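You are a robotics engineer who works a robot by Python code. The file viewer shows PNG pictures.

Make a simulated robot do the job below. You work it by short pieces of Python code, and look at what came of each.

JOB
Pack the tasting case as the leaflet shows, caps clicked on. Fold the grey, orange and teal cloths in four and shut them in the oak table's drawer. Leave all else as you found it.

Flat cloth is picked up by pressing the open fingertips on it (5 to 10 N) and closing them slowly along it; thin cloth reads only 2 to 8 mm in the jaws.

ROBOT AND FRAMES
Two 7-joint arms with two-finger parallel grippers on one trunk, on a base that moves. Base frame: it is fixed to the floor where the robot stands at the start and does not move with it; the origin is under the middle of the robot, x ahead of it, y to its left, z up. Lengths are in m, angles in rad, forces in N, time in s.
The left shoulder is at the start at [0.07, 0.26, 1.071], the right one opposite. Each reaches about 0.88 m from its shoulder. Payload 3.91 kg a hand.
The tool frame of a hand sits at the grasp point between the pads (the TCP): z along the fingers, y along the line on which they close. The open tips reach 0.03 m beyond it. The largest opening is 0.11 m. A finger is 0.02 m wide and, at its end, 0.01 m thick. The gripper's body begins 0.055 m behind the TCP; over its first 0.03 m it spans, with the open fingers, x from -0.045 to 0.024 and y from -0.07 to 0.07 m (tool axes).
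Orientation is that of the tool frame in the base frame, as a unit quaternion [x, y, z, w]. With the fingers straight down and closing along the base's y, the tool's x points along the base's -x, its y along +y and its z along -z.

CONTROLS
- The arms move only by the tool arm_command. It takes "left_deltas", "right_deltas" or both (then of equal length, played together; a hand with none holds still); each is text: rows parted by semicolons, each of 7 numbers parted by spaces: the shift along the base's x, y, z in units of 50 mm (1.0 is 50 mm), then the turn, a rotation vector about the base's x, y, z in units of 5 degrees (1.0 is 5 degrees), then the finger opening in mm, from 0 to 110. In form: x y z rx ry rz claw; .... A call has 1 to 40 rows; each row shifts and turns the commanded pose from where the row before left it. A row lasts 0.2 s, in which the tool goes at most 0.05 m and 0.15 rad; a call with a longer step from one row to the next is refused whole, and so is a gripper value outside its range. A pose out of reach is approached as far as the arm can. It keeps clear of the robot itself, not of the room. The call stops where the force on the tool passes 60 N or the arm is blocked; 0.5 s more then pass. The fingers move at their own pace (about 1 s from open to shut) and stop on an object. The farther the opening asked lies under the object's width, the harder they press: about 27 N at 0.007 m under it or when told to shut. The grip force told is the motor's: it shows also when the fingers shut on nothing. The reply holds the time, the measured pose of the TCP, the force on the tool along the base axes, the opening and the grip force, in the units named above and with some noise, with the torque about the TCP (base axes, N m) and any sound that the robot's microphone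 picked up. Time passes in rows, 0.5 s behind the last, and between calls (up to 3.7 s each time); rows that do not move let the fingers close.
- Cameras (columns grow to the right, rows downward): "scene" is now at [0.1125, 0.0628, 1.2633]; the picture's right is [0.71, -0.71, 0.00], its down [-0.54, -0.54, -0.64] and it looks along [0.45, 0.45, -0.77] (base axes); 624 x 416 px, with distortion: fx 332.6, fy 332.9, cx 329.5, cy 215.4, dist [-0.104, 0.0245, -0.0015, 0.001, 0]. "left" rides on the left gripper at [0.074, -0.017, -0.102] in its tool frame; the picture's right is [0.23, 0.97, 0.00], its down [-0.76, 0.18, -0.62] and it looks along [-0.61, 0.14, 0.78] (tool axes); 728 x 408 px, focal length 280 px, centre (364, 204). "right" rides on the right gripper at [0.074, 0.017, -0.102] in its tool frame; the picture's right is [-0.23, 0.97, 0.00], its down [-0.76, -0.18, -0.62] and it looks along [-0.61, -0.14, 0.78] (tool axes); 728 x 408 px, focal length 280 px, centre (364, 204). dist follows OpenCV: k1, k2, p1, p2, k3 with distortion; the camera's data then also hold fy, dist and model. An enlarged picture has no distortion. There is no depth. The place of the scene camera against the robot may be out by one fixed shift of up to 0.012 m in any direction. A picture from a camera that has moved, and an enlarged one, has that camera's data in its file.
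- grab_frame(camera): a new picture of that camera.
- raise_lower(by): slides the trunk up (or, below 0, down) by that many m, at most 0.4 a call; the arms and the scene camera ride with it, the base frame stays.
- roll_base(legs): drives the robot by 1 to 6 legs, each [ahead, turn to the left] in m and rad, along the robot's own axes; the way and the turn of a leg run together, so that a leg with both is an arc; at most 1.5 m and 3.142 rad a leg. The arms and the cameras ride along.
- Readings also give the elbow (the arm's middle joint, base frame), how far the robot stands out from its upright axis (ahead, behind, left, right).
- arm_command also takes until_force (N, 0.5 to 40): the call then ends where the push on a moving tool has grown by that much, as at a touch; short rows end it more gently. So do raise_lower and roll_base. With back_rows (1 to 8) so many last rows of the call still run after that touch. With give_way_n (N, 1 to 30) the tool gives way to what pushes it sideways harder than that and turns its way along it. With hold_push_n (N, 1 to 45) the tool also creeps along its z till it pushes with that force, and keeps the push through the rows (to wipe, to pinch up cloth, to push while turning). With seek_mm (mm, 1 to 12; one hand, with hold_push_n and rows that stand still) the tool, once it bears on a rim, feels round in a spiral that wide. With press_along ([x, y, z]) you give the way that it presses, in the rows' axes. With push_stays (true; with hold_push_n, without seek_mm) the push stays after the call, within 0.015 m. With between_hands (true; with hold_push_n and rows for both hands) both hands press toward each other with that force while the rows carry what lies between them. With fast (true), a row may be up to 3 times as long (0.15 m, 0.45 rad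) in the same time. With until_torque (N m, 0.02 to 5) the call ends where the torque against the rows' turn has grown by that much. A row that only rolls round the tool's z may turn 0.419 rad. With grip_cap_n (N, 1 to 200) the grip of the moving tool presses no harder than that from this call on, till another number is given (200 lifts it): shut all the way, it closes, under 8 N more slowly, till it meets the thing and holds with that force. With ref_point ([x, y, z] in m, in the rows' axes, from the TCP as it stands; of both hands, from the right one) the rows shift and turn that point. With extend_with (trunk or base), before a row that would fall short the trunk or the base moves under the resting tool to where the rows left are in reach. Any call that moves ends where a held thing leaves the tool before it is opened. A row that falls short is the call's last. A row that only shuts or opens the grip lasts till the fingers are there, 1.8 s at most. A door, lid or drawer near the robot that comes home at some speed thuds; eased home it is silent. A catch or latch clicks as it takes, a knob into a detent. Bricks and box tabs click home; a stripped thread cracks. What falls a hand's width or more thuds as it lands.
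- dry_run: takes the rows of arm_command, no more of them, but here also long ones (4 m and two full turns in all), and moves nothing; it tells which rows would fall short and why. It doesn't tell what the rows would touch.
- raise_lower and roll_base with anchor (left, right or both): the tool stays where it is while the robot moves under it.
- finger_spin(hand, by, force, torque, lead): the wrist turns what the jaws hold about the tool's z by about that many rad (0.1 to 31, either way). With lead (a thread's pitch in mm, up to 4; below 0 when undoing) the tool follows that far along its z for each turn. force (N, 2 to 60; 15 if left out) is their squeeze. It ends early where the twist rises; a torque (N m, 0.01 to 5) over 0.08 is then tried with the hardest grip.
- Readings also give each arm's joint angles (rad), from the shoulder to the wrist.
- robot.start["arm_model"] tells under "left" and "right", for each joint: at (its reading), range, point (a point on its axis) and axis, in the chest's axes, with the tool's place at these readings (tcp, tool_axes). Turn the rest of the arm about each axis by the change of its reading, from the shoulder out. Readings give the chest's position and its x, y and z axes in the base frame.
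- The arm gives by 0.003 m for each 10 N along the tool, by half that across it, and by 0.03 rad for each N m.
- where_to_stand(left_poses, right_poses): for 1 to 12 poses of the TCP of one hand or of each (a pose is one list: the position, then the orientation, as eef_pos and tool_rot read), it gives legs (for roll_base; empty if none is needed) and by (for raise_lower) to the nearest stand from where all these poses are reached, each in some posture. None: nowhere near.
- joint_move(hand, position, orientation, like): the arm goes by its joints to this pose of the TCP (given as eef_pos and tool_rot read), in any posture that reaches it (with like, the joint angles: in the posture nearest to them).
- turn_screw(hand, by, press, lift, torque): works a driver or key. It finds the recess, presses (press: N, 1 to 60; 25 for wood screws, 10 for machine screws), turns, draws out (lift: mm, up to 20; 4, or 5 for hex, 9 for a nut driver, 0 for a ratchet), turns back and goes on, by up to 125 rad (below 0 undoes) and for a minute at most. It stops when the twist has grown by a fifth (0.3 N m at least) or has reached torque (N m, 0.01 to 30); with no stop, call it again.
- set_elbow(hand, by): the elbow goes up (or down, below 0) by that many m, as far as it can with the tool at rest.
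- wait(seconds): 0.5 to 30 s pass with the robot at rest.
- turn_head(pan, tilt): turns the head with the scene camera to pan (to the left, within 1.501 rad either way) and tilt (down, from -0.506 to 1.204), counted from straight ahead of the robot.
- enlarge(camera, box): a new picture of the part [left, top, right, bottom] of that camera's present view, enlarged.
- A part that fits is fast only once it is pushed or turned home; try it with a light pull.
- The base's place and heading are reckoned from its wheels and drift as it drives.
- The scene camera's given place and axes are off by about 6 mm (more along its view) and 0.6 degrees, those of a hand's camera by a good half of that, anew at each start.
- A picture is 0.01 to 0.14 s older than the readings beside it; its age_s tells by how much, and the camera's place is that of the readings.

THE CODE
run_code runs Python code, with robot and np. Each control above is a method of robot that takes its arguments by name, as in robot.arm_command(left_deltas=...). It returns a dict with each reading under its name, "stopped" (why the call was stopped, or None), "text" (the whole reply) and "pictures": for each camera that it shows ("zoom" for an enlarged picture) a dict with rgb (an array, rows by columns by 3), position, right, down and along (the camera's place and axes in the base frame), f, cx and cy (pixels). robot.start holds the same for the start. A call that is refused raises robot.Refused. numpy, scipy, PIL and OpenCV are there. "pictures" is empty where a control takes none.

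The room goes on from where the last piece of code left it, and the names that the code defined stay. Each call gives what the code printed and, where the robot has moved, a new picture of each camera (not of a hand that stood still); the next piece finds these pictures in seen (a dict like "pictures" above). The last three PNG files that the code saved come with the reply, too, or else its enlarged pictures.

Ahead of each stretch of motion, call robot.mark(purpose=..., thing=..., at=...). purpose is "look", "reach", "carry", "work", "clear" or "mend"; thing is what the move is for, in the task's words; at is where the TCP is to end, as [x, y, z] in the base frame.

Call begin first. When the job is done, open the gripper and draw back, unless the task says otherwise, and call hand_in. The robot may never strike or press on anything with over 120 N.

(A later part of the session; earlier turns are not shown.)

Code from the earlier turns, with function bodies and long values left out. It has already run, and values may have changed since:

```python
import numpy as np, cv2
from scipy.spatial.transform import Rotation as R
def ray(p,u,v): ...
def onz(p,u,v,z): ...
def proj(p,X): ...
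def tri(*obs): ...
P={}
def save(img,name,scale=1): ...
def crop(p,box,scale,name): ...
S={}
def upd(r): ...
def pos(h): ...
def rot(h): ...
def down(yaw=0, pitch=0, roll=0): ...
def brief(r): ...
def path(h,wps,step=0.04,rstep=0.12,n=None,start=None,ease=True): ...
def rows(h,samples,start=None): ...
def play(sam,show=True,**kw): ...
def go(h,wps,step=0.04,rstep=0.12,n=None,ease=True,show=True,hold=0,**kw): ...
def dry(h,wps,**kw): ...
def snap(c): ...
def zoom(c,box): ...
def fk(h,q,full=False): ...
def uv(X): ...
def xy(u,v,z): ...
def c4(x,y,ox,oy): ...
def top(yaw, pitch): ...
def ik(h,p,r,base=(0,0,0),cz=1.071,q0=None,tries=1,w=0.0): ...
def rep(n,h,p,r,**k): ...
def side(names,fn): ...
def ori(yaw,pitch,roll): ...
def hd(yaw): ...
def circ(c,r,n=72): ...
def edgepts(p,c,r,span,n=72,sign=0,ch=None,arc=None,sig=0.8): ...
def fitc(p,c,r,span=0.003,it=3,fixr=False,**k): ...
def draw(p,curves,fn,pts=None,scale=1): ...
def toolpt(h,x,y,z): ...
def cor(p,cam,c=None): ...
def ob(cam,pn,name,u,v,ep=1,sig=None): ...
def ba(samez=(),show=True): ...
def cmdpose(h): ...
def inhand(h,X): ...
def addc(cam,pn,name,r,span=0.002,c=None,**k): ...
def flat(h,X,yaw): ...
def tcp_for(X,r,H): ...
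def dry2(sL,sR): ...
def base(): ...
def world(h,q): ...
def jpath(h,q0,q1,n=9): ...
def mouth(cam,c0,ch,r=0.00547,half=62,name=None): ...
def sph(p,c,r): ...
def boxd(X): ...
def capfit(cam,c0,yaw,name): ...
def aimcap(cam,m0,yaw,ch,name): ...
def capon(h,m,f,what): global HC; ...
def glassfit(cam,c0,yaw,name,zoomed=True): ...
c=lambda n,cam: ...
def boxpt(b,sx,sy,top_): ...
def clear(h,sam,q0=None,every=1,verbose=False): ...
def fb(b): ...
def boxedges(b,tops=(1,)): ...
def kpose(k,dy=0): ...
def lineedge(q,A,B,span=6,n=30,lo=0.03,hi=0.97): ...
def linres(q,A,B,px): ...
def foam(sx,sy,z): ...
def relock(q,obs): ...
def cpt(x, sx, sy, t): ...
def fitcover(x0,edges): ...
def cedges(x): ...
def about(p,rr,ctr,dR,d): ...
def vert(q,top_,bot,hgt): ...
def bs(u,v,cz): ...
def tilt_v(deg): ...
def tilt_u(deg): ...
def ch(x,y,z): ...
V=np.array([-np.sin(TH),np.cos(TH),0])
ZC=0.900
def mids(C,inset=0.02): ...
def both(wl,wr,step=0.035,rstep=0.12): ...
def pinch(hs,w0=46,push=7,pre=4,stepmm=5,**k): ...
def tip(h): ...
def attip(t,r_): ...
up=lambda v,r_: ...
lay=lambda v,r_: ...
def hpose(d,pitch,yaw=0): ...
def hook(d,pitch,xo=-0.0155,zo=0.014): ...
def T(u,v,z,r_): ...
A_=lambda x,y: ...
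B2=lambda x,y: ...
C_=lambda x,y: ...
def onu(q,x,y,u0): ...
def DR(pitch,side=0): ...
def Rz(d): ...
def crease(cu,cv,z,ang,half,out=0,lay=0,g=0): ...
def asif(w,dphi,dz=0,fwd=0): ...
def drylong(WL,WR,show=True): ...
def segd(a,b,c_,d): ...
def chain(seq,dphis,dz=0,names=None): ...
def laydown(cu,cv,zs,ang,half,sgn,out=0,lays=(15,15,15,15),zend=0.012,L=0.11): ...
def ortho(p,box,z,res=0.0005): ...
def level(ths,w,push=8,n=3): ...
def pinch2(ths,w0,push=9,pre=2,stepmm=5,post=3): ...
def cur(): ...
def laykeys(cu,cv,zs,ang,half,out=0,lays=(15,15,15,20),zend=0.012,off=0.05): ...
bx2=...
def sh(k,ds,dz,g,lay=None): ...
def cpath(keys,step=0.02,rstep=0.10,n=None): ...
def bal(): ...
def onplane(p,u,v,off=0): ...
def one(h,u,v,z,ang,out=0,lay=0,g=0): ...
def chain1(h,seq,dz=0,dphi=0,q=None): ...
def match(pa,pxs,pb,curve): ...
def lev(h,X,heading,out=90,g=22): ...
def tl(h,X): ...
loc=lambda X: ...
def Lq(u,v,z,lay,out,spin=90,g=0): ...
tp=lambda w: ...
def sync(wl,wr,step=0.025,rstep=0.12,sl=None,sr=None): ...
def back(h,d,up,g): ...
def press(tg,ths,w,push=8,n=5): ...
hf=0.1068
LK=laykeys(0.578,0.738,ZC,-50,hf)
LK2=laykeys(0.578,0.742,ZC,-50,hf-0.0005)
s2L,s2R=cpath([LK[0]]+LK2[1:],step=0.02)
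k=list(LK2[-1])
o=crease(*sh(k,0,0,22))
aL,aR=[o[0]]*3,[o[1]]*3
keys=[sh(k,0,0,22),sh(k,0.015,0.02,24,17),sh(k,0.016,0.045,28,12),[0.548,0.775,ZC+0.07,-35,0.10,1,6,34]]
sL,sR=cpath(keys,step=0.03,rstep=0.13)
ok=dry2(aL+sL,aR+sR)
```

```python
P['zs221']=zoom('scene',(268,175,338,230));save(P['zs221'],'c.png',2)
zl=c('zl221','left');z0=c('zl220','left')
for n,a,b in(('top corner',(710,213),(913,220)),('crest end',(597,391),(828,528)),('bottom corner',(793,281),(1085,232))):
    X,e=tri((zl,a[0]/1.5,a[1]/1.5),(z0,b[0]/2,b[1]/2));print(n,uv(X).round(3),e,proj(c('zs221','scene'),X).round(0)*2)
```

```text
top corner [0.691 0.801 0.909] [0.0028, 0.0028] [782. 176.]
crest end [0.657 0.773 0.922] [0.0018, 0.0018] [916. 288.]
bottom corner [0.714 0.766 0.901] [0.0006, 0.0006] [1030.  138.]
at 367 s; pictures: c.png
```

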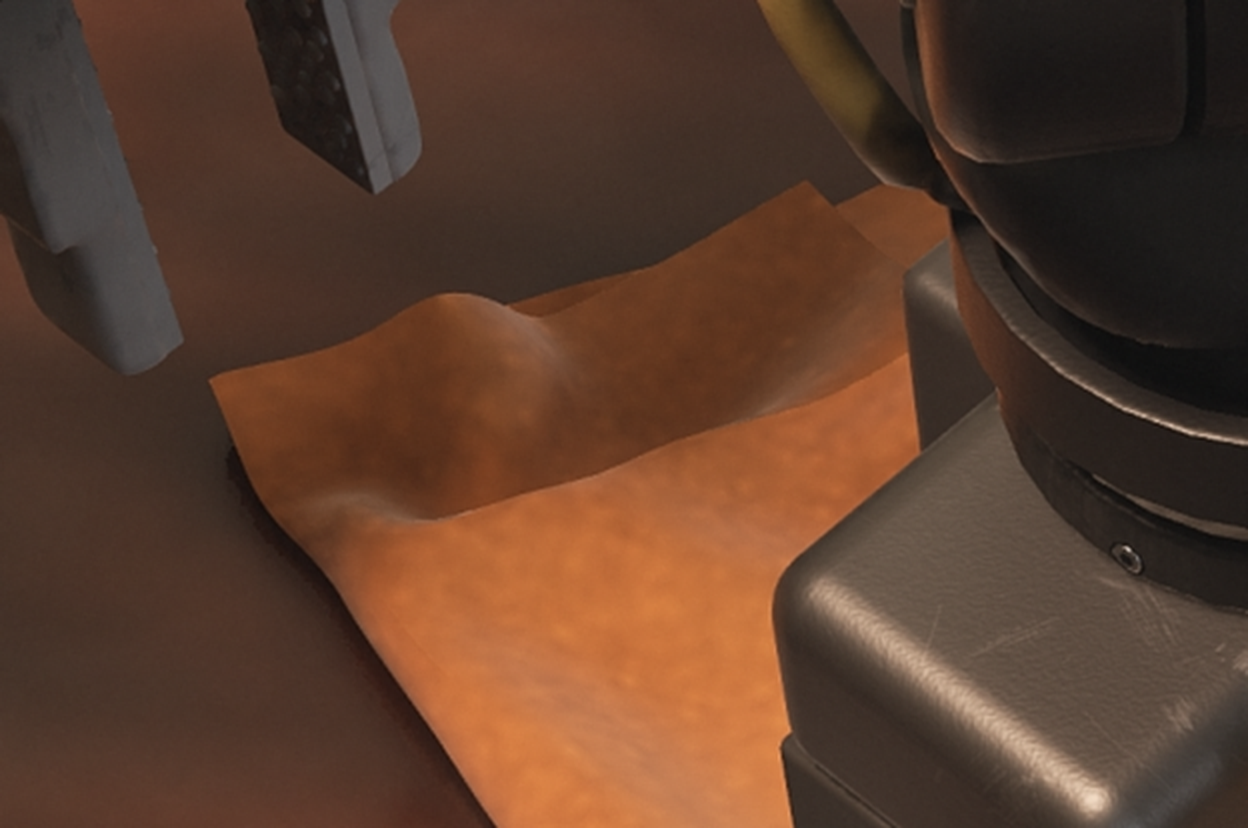

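```python
K_=np.array([0.635,0.873]);t_=np.array([0.594,-0.804]);l_=np.array([0.804,0.594])
cL0=K_+0.046*t_-0.019*l_;cL1=cL0+0.0155*t_
pr=np.array([0.530,0.652])
wl=[one('left',*cL0,ZC+0.045,-50,0,2,50),one('left',*cL0,ZC+0.007,-53,0,0,50)]
wr=[one('right',*pr,ZC+0.045,-45,0,2,16),one('right',*pr,ZC+0.02,-50,0,0,14)]
sL,sR=sync(wl,wr,0.018);ok=dry2(sL,sR)
if ok:
    robot.mark(purpose='mend',thing='orange cloth',at=wl[-1][0].tolist())
    play({'left':sL,'right':sR},show=False)
    T0={h:np.array(S[h+'_ft_torque']) for h in('left','right')}
    p0=pos('left');r0=wl[-1][1];dv=xy(*(cL1-cL0),0)
    s=[(p0,r0,50.)]*5+[(p0+dv*f,r0,50+31*f) for f in np.linspace(1/7,1,7)]
    play({'left':s+[s[-1]]},hold_push_n=5)
    P['l222']=snap('left');P['s222']=snap('scene');P['zl222']=zoom('left',(200,60,600,280));save(P['zl222'],'a.png',1.5)
    save(ortho(c('l222','left'),bx2,ZC+0.004),'o.png')
```

```text
every row is in reach
t=372.0 stopped=None
 left: p=[0.5058, 0.9141, 0.9324] z=[ 0.003  0.003 -1.   ] y=[ 0.73  -0.683 -0.   ] F=[-0.9, 1.4, 5.0] T=[0.05, -0.03, -0.01] w=0.0807 g=0.0 elb=[0.284, 0.985, 1.277]
 right: p=[0.4093, 0.7341, 0.9502] z=[-0.002 -0.001 -1.   ] y=[-0.765  0.644  0.001] F=[0.0, 0.1, -0.3] T=[-0.02, -0.01, 0.0] w=0.0132 g=0.0 elb=[0.382, 0.52, 1.316]
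  | left joints allow a turn about the tool's z of: [3.316, -3.316]
at 372 s; pictures: scene, right, left, a.png, o.png
```

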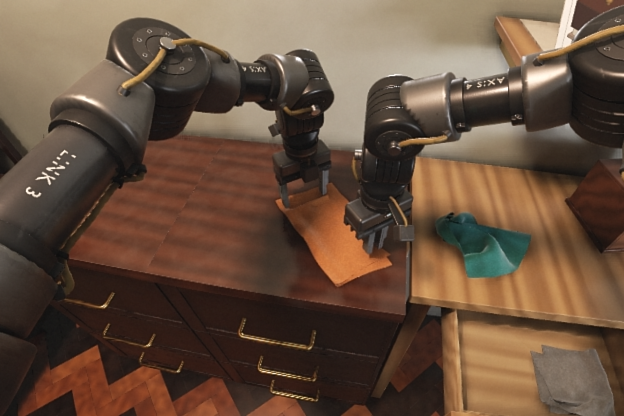

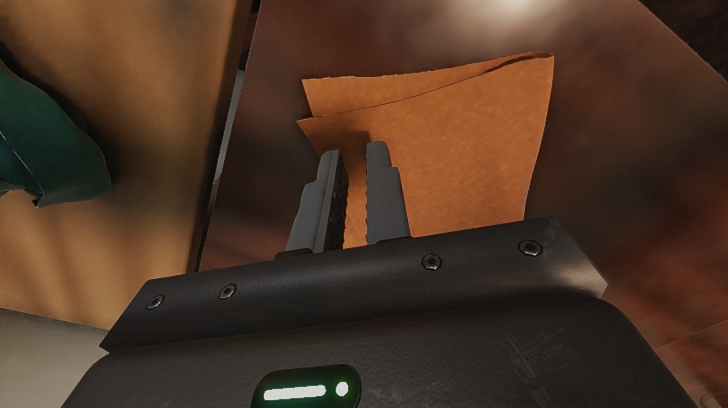

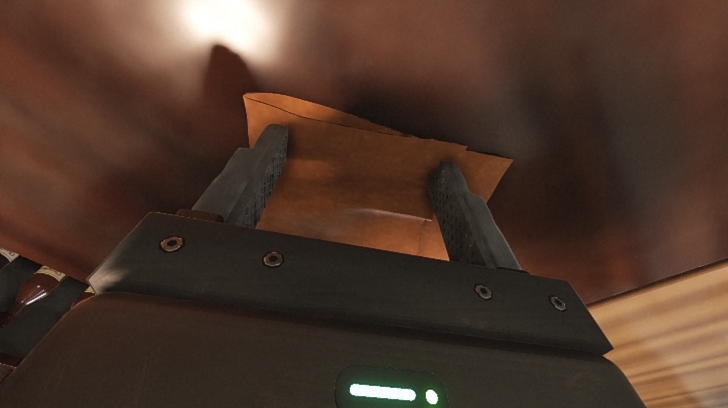

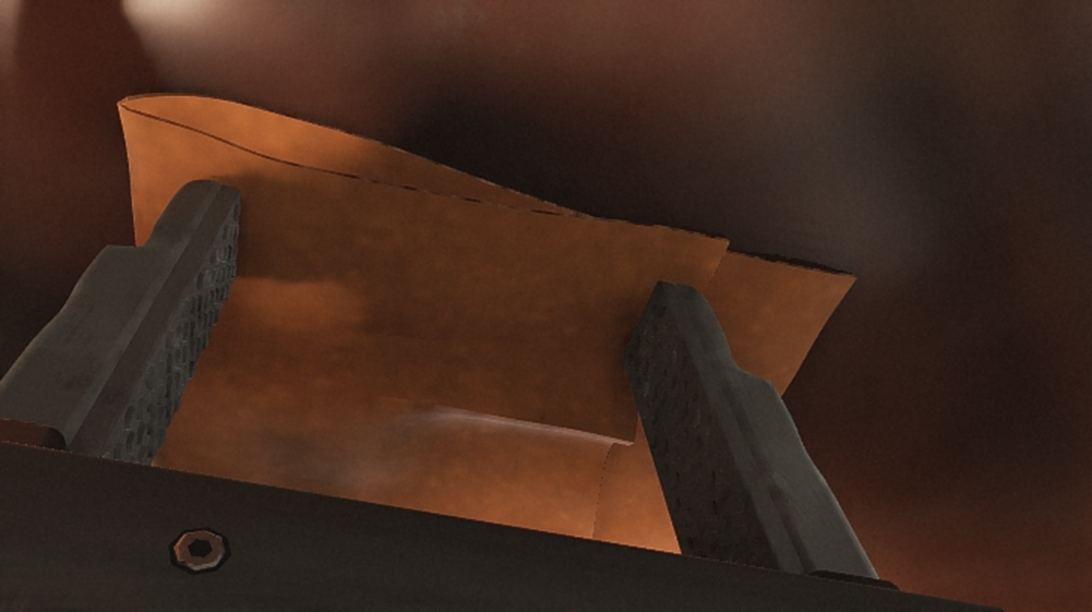

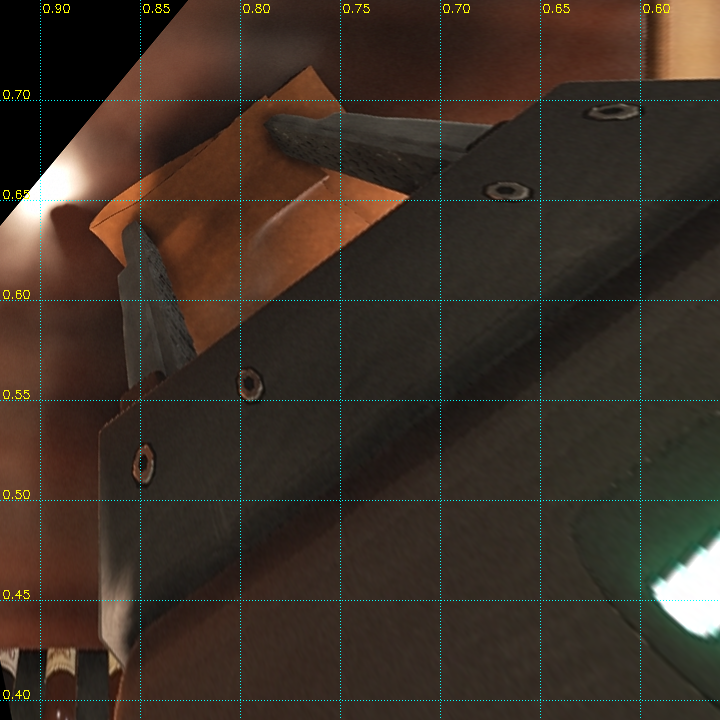

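```python
w0_=one('right',*pr,ZC+0.006,-50,0,0,14)
robot.mark(purpose='mend',thing='orange cloth',at=w0_[0].tolist())
go('right',[w0_],step=0.01,show=False)
p0=pos('right');dv=xy(-0.80*0.026,-0.59*0.026,0)
s=[(p0,w0_[1],14.)]*5+[(p0+dv*f,w0_[1],14.) for f in np.linspace(1/6,1,6)]
play({'right':s+[s[-1]]},hold_push_n=3.5)
P['l223']=snap('left');P['r223']=snap('right');P['s223']=snap('scene')
save(np.hstack([ortho(c('l223','left'),bx2,ZC+0.004),ortho(c('r223','right'),bx2,ZC+0.004)]),'o.png')
P['zs223']=zoom('scene',(268,175,408,295));save(P['zs223'],'c.png',2)
```

```text
t=375.5 stopped=None
 left: p=[0.5061, 0.913, 0.9324] z=[ 0.004  0.002 -1.   ] y=[ 0.729 -0.685  0.002] F=[-0.9, -0.6, 4.7] T=[0.02, 0.03, -0.06] w=0.081 g=0.1 elb=[0.284, 0.984, 1.277]
 right: p=[0.3932, 0.7157, 0.9328] z=[ 0.007  0.003 -1.   ] y=[-0.763  0.647 -0.003] F=[1.4, 2.9, 3.7] T=[0.07, -0.08, -0.01] w=0.0132 g=0.1 elb=[0.388, 0.503, 1.305]
  | right joints allow a turn about the tool's z of: [0.524, -5.76]
at 376 s; pictures: scene, right, o.png, c.png
```

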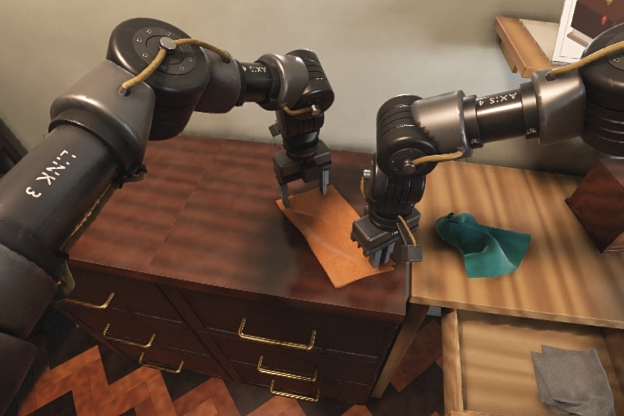

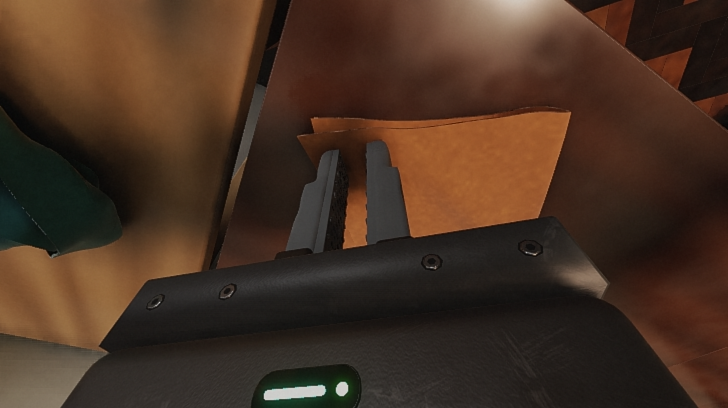

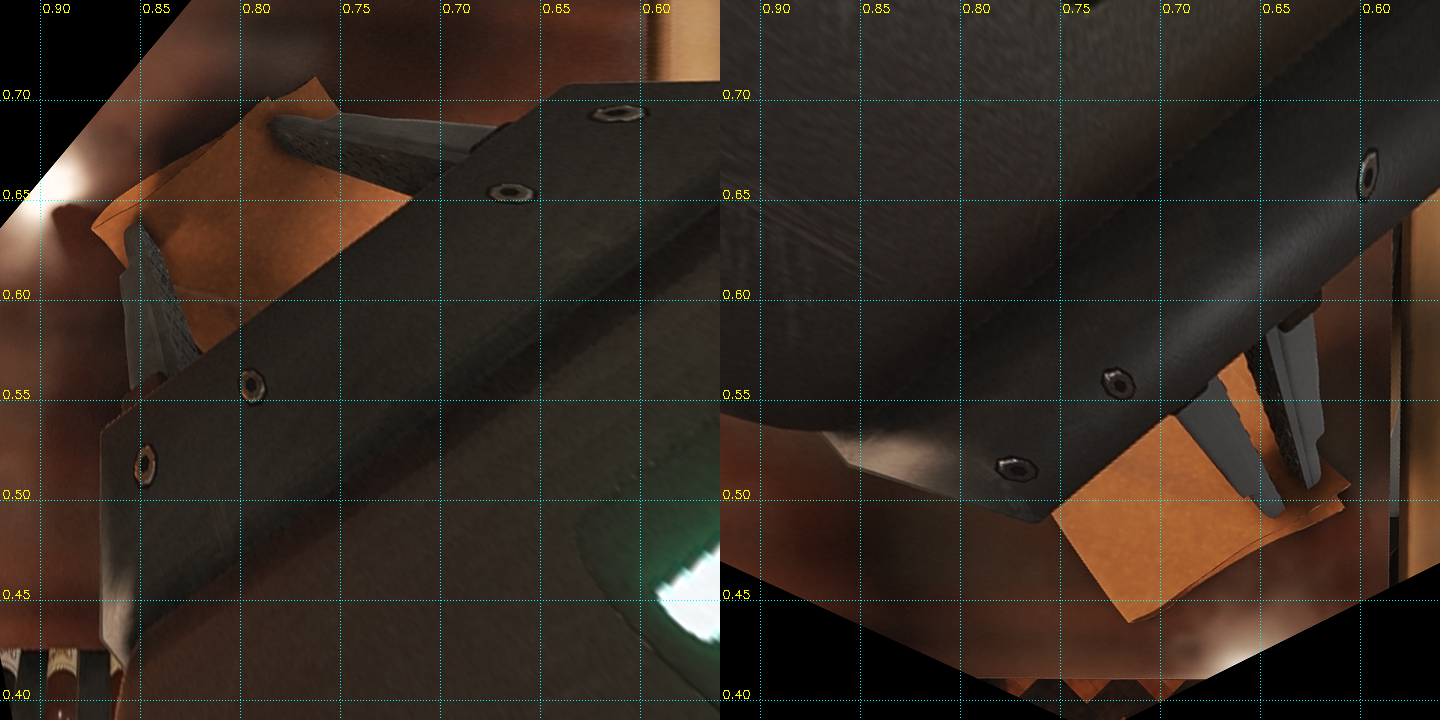

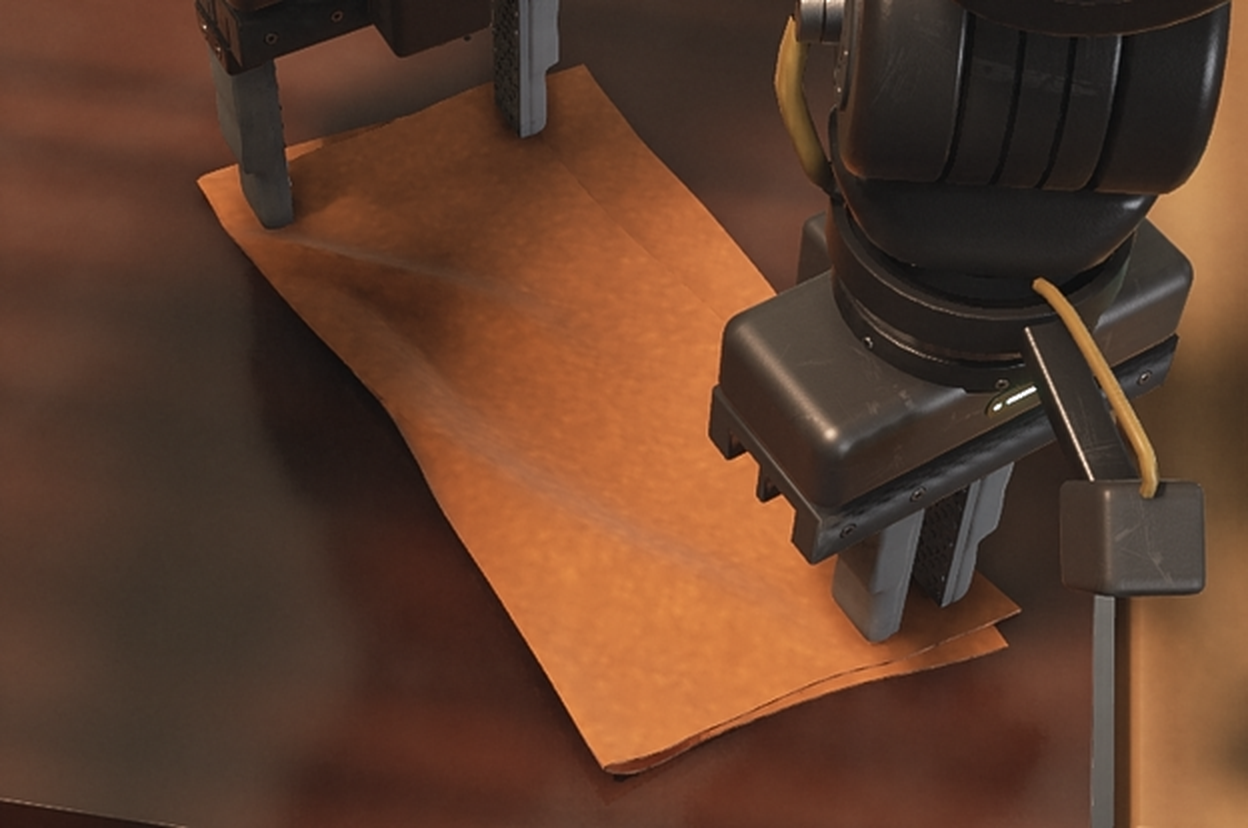

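```python
C2=[0.571,0.743]
a,b=crease(0.57,0.745,ZC+0.06,0,0.075,4,0,58);a2,b2=crease(*C2,ZC+0.045,28,0.048,8,0,64);a3,b3=crease(*C2,ZC+0.028,35,0.042,8,0,64)
up=lambda h,dz,g:(pos(h)+[0,0,dz],rot(h),g)
wl=[up('left',0.022,81.),a,a2,a3];wr=[up('right',0.022,14.),b,b2,b3]
sL,sR=sync(wl,wr,0.025,0.12);print(len(sL));ok=dry2(sL,sR)
if ok:
    robot.mark(purpose='reach',thing='orange cloth',at=crease(*C2,ZC,35,0.042,8)[1][0].tolist())
    play({'left':sL,'right':sR})
    P['l224']=snap('left');P['r224']=snap('right');P['s224']=snap('scene')
    save(np.hstack([ortho(c('l224','left'),bx2,ZC+0.004),ortho(c('r224','right'),bx2,ZC+0.004)]),'o.png')
```

```text
16
every row is in reach
t=379.1 stopped=None
 left: p=[0.403, 0.8633, 0.9556] z=[ 0.098 -0.103 -0.99 ] y=[ 0.709  0.705 -0.004] F=[0.0, -0.1, 0.2] T=[0.02, 0.0, 0.0] w=0.0643 g=0.2 elb=[0.254, 1.084, 1.269]
 right: p=[0.4672, 0.7957, 0.956] z=[-0.096  0.096 -0.991] y=[-0.712 -0.702  0.001] F=[-0.2, 0.4, -0.5] T=[-0.03, -0.03, 0.01] w=0.0643 g=0.1 elb=[0.364, 0.573, 1.306]
  | left joints allow a turn about the tool's z of: [5.236, -1.047]
  | right joints allow a turn about the tool's z of: [2.443, -4.014]
at 379 s; pictures: scene, right, left, o.png
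```

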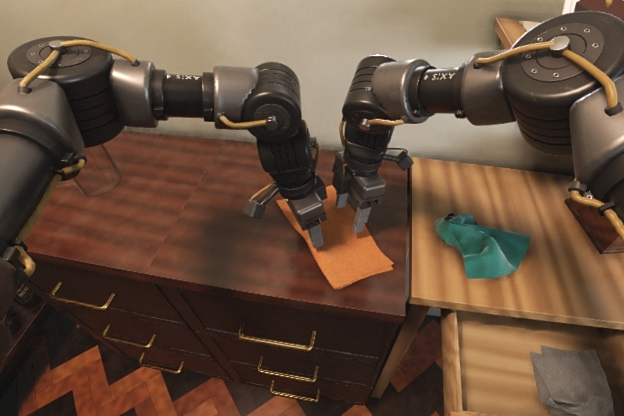

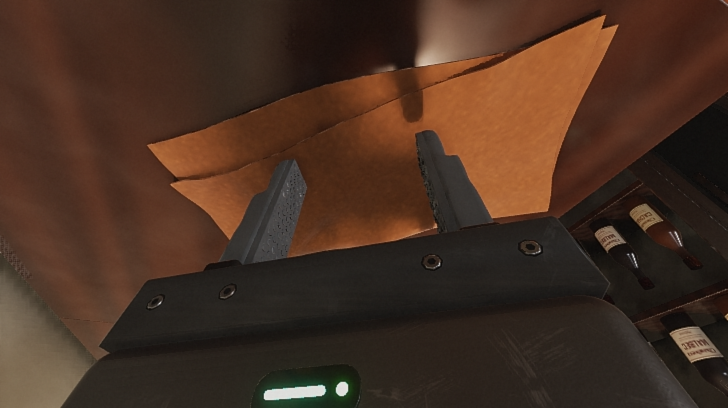

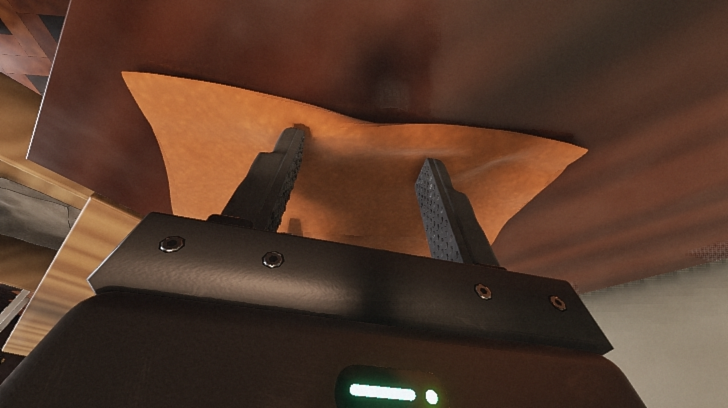

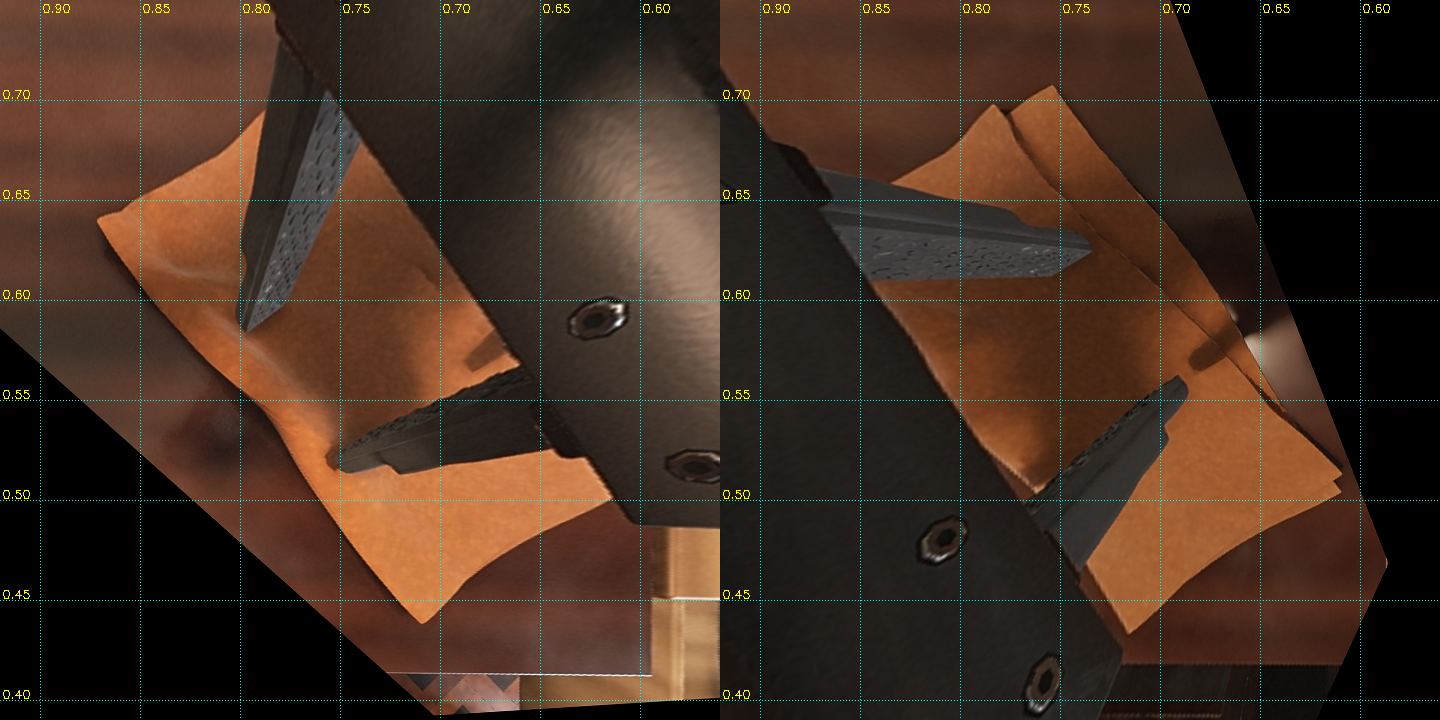

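```python
C2=[0.578,0.738];A2=33.5
def cr2(z,g=64):
    a,b=crease(*C2,z,A2,0.042,8,0,g)
    return attip(tp(a),Rz(3)*a[1])+(g,),attip(tp(b),Rz(3)*b[1])+(g,)
a,b=cr2(ZC+0.018);a2,b2=cr2(ZC+0.007)
sL,sR=sync([a,a2],[b,b2],0.012);ok=dry2(sL,sR)
if ok:
    play({'left':sL,'right':sR},show=False)
    T0={h:np.array(S[h+'_ft_torque']) for h in('left','right')}
    press({'left':a2,'right':b2},{'left':0.0,'right':0.002},64,n=6)
```

```text
every row is in reach
left F [0.3 1.2 7.9] T about crease 0.014 centre of pressure (far +) -0.0058 tip [0.5545 0.772  0.903 ] y.z -0.0003
right F [ 0.9 -0.5  8.2] T about crease 0.274 centre of pressure (far +) -0.0344 tip [0.6004 0.7034 0.9033] y.z 0.0076
at 382 s; pictures: scene, right, left
```

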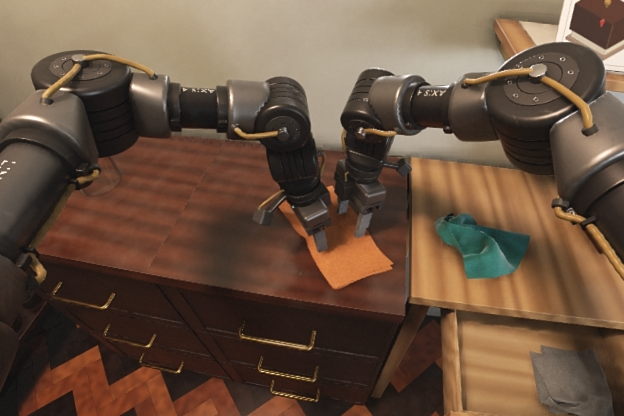

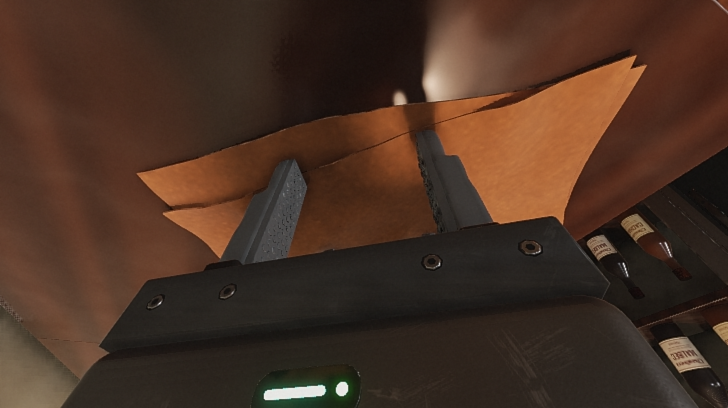

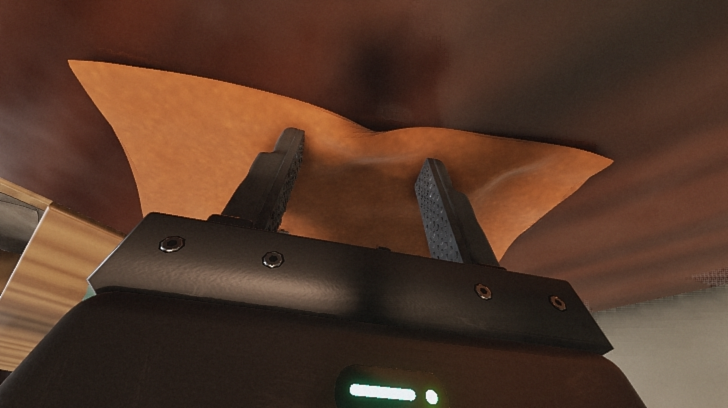

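```python
press({'left':(None,rot('left')),'right':(None,rot('right'))},{'left':0.001,'right':0.013},64,n=4)
```

```text
left F [0.7 1.7 8.7] T about crease 0.035 centre of pressure (far +) -0.0099 tip [0.5545 0.7719 0.903 ] y.z -0.0002
right F [ 0.3 -1.9  7.7] T about crease 0.033 centre of pressure (far +) 0.0002 tip [0.6004 0.7039 0.9032] y.z 0.0114
at 383 s; pictures: scene
```

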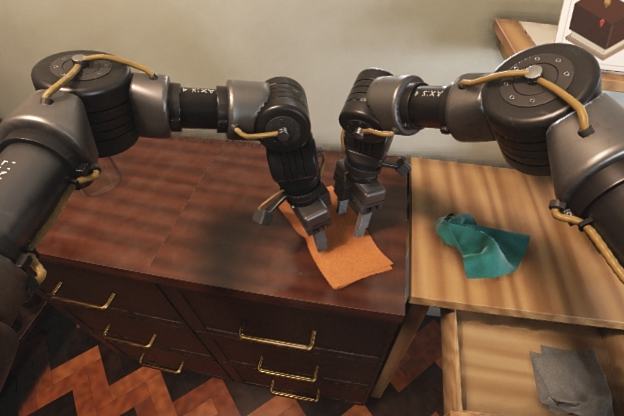

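```python
def pinch3(ths,w0,push=9,stepmm=5,post=4):
    ws=[w0]+list(np.arange(w0-stepmm,13.5,-stepmm))+[0]*post
    sam={}
    for h,th in ths.items():
        x=rot(h).apply([1,0,0]);o=[]
        for w in ws:
            r_=R.from_rotvec(x*np.sign(x@V)*th*min(1,(w0-w)/(w0-14))**2)*rot(h);o.append((attip(tip(h),r_)[0],r_,float(w)))
        sam[h]=o
    return play(sam,hold_push_n=push)
pinch3({'left':0.002,'right':0.012},64)
P['l225']=snap('left');P['r225']=snap('right');P['s225']=snap('scene')
save(np.hstack([ortho(c('l225','left'),bx2,ZC+0.004),ortho(c('r225','right'),bx2,ZC+0.004)]),'o.png')
P['zr225']=zoom('right',(270,80,440,230));save(P['zr225'],'a.png',1.5)
```

```text
t=387.5 stopped=None
 left: p=[0.4103, 0.8581, 0.9328] z=[ 0.098 -0.099 -0.99 ] y=[ 0.691  0.723 -0.004] F=[-0.4, -1.4, 8.4] T=[0.03, -0.01, 0.01] w=0.0046 g=27.0 elb=[0.259, 1.074, 1.252]
 right: p=[0.4728, 0.7954, 0.9331] z=[-0.12   0.081 -0.989] y=[-0.691 -0.723  0.025] F=[-0.1, 1.1, 9.0] T=[0.11, -0.02, 0.0] w=0.0038 g=26.9 elb=[0.361, 0.586, 1.277]
  | left joints allow a turn about the tool's z of: [3.142, -1.047]
  | right joints allow a turn about the tool's z of: [2.618, -3.142]
at 388 s; pictures: scene, right, left, o.png, a.png
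```

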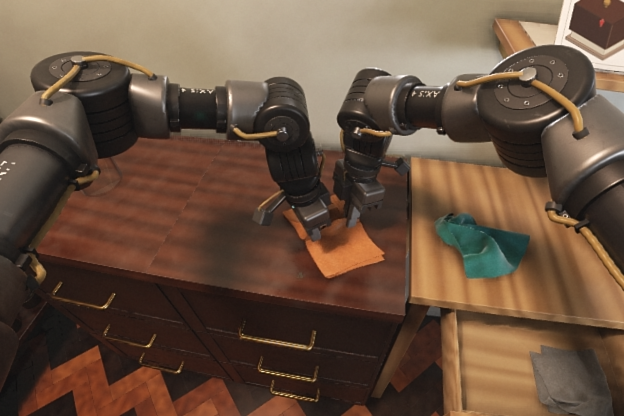

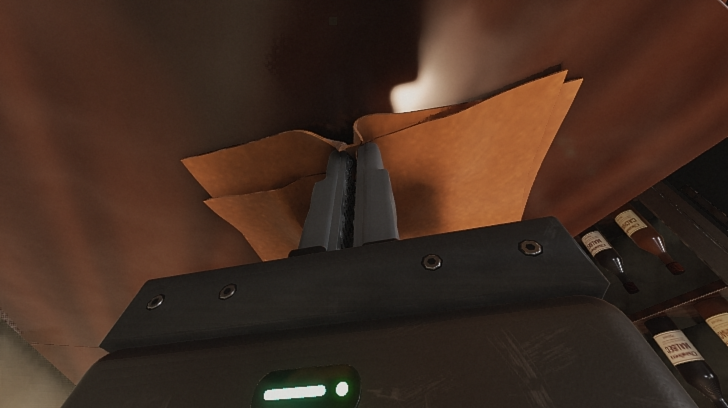

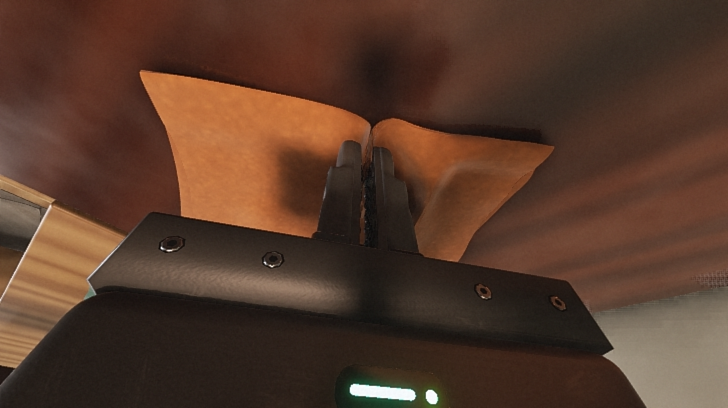

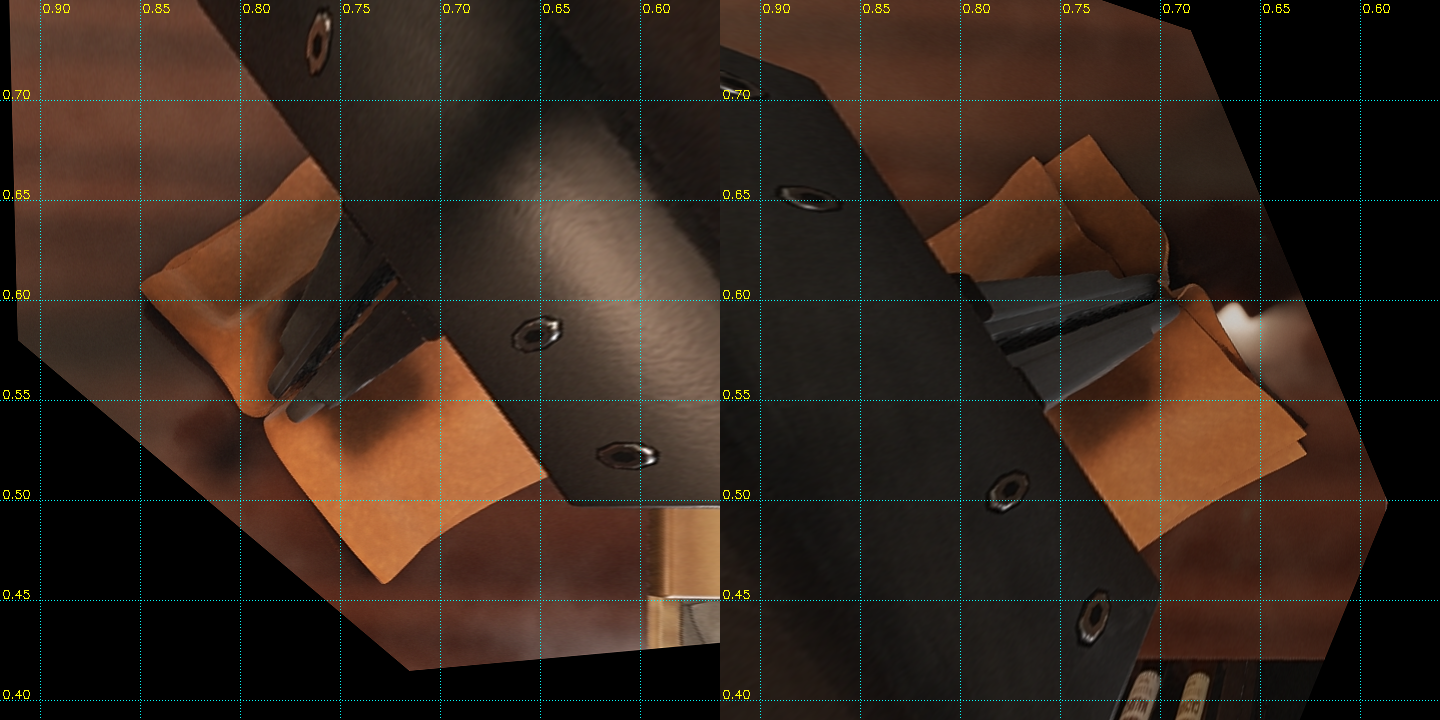

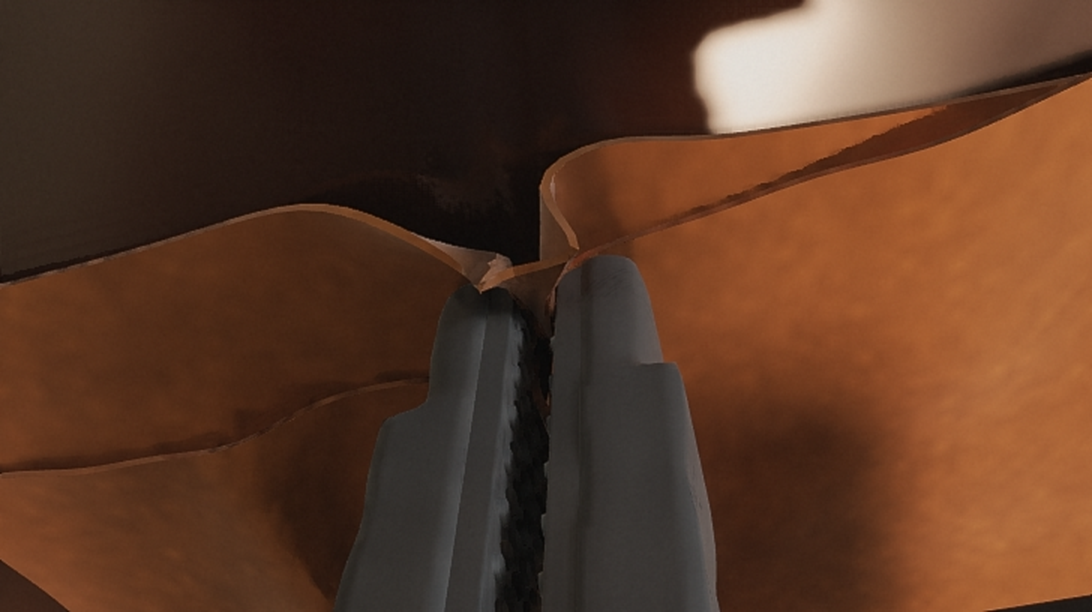

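```python
robot.mark(purpose='work',thing='orange cloth',at=(pos('right')+[0,0,0.16]).tolist())
sL,sR=sync([up('left',0.035,0.)],[up('right',0.035,0.)],0.012)
play({'left':sL,'right':sR})
P['zr226']=zoom('right',(220,50,500,250));save(P['zr226'],'a.png',1.5)
P['zs226']=zoom('scene',(275,185,395,290));save(P['zs226'],'c.png',1.5)
```

```text
t=389.0 stopped=None
 left: p=[0.4113, 0.8588, 0.9629] z=[ 0.096 -0.099 -0.99 ] y=[ 0.691  0.723 -0.005] F=[0.4, -0.8, 0.0] T=[-0.02, -0.07, 0.0] w=0.0046 g=26.6 elb=[0.257, 1.074, 1.283]
 right: p=[0.4734, 0.7946, 0.9627] z=[-0.124  0.076 -0.989] y=[-0.692 -0.721  0.032] F=[-0.8, 0.6, -0.8] T=[0.07, 0.01, -0.02] w=0.0038 g=26.7 elb=[0.361, 0.582, 1.298]
  | left joints allow a turn about the tool's z of: [3.142, -1.047]
  | right joints allow a turn about the tool's z of: [2.618, -3.142]
at 389 s; pictures: scene, right, left, a.png, c.png
```

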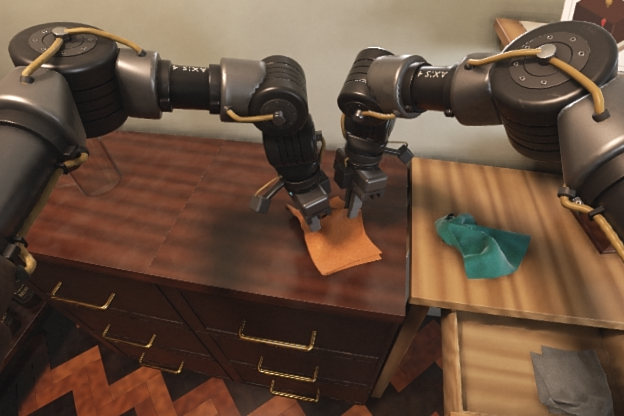

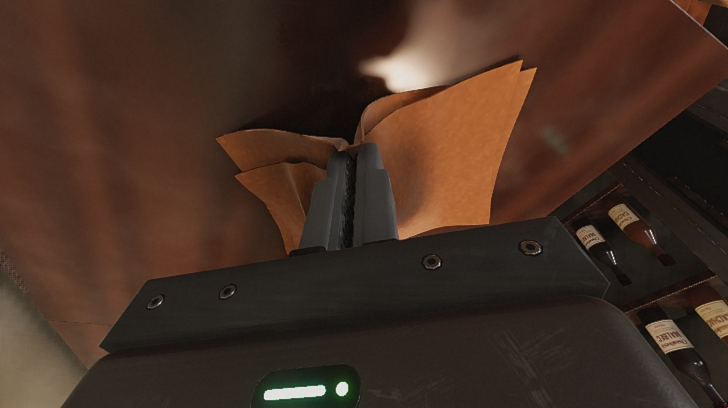

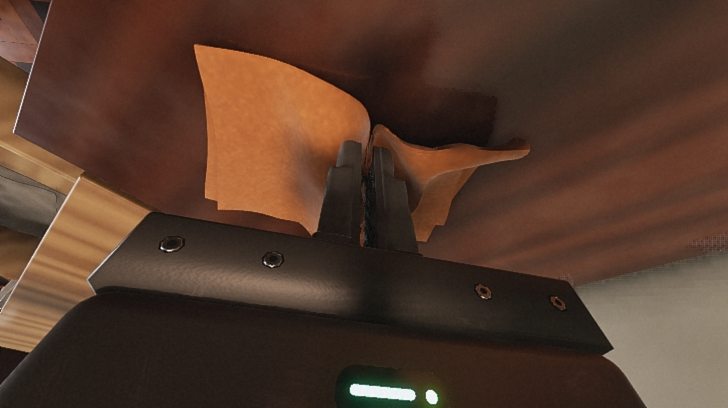

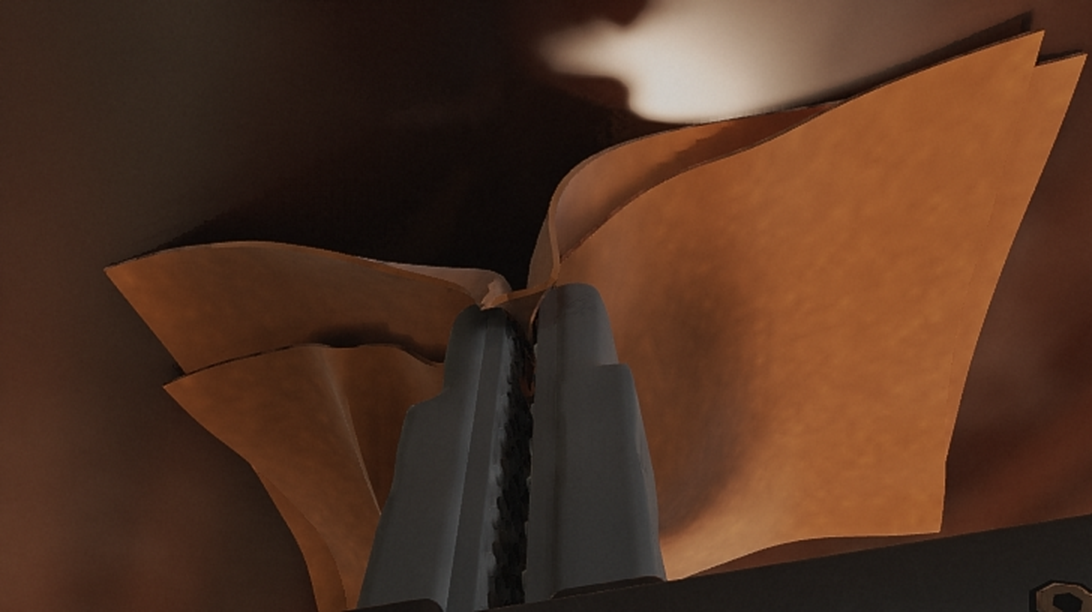

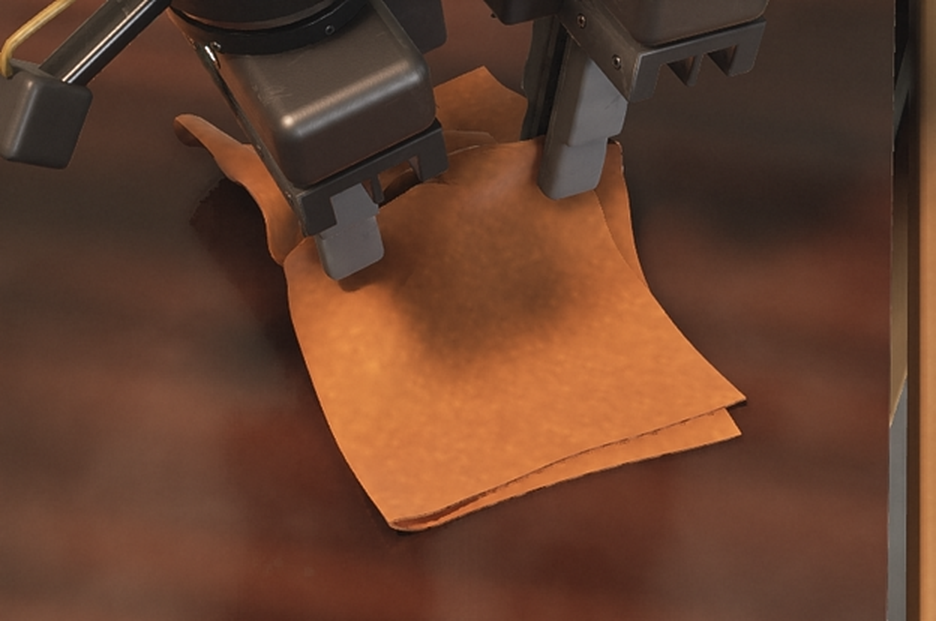

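```python
k0=cur();print(np.round(k0,4));hf2=k0[4]
def cr3(cu,cv,z,ang,lay=0,g=0,out=8,half=None):
    a,b=crease(cu,cv,z,ang,hf2 if half is None else half,out,lay,g)
    return attip(tp(a),Rz(2)*a[1])+(g,),attip(tp(b),Rz(2)*b[1])+(g,)
ks=[cr3(k0[0],k0[1],ZC+0.115,k0[3]),cr3(0.53,0.715,ZC+0.152,36,3),cr3(0.478,0.690,ZC+0.16,37,5)]
sL,sR=sync([k[0] for k in ks],[k[1] for k in ks],0.022);ok=dry2(sL,sR)
if ok:
    play({'left':sL,'right':sR})
    P['zr227']=zoom('right',(280,20,480,220));P['zl227']=zoom('left',(280,0,520,220));P['zs227']=zoom('scene',(275,190,405,305))
    save(P['zr227'],'a.png');save(P['zl227'],'b.png');save(P['zs227'],'c.png',1.5)
```

```text
[ 0.5774  0.7381  0.9331 33.3641  0.0405]
every row is in reach
t=392.0 stopped=None
 left: p=[0.3181, 0.7909, 1.0892] z=[ 0.157 -0.026 -0.987] y=[0.66  0.746 0.085] F=[0.4, -0.5, -0.1] T=[-0.06, -0.06, -0.01] w=0.0046 g=27.0 elb=[0.234, 1.02, 1.423]
 right: p=[0.3832, 0.7296, 1.0893] z=[-0.044  0.157 -0.987] y=[-0.656 -0.749 -0.09 ] F=[-0.6, 0.2, -0.6] T=[0.09, 0.04, -0.02] w=0.0038 g=27.0 elb=[0.369, 0.452, 1.403]
  | left joints allow a turn about the tool's z of: [3.142, -0.349]
  | right joints allow a turn about the tool's z of: [1.92, -3.142]
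at 393 s; pictures: scene, right, left, a.png, b.png, c.png
```

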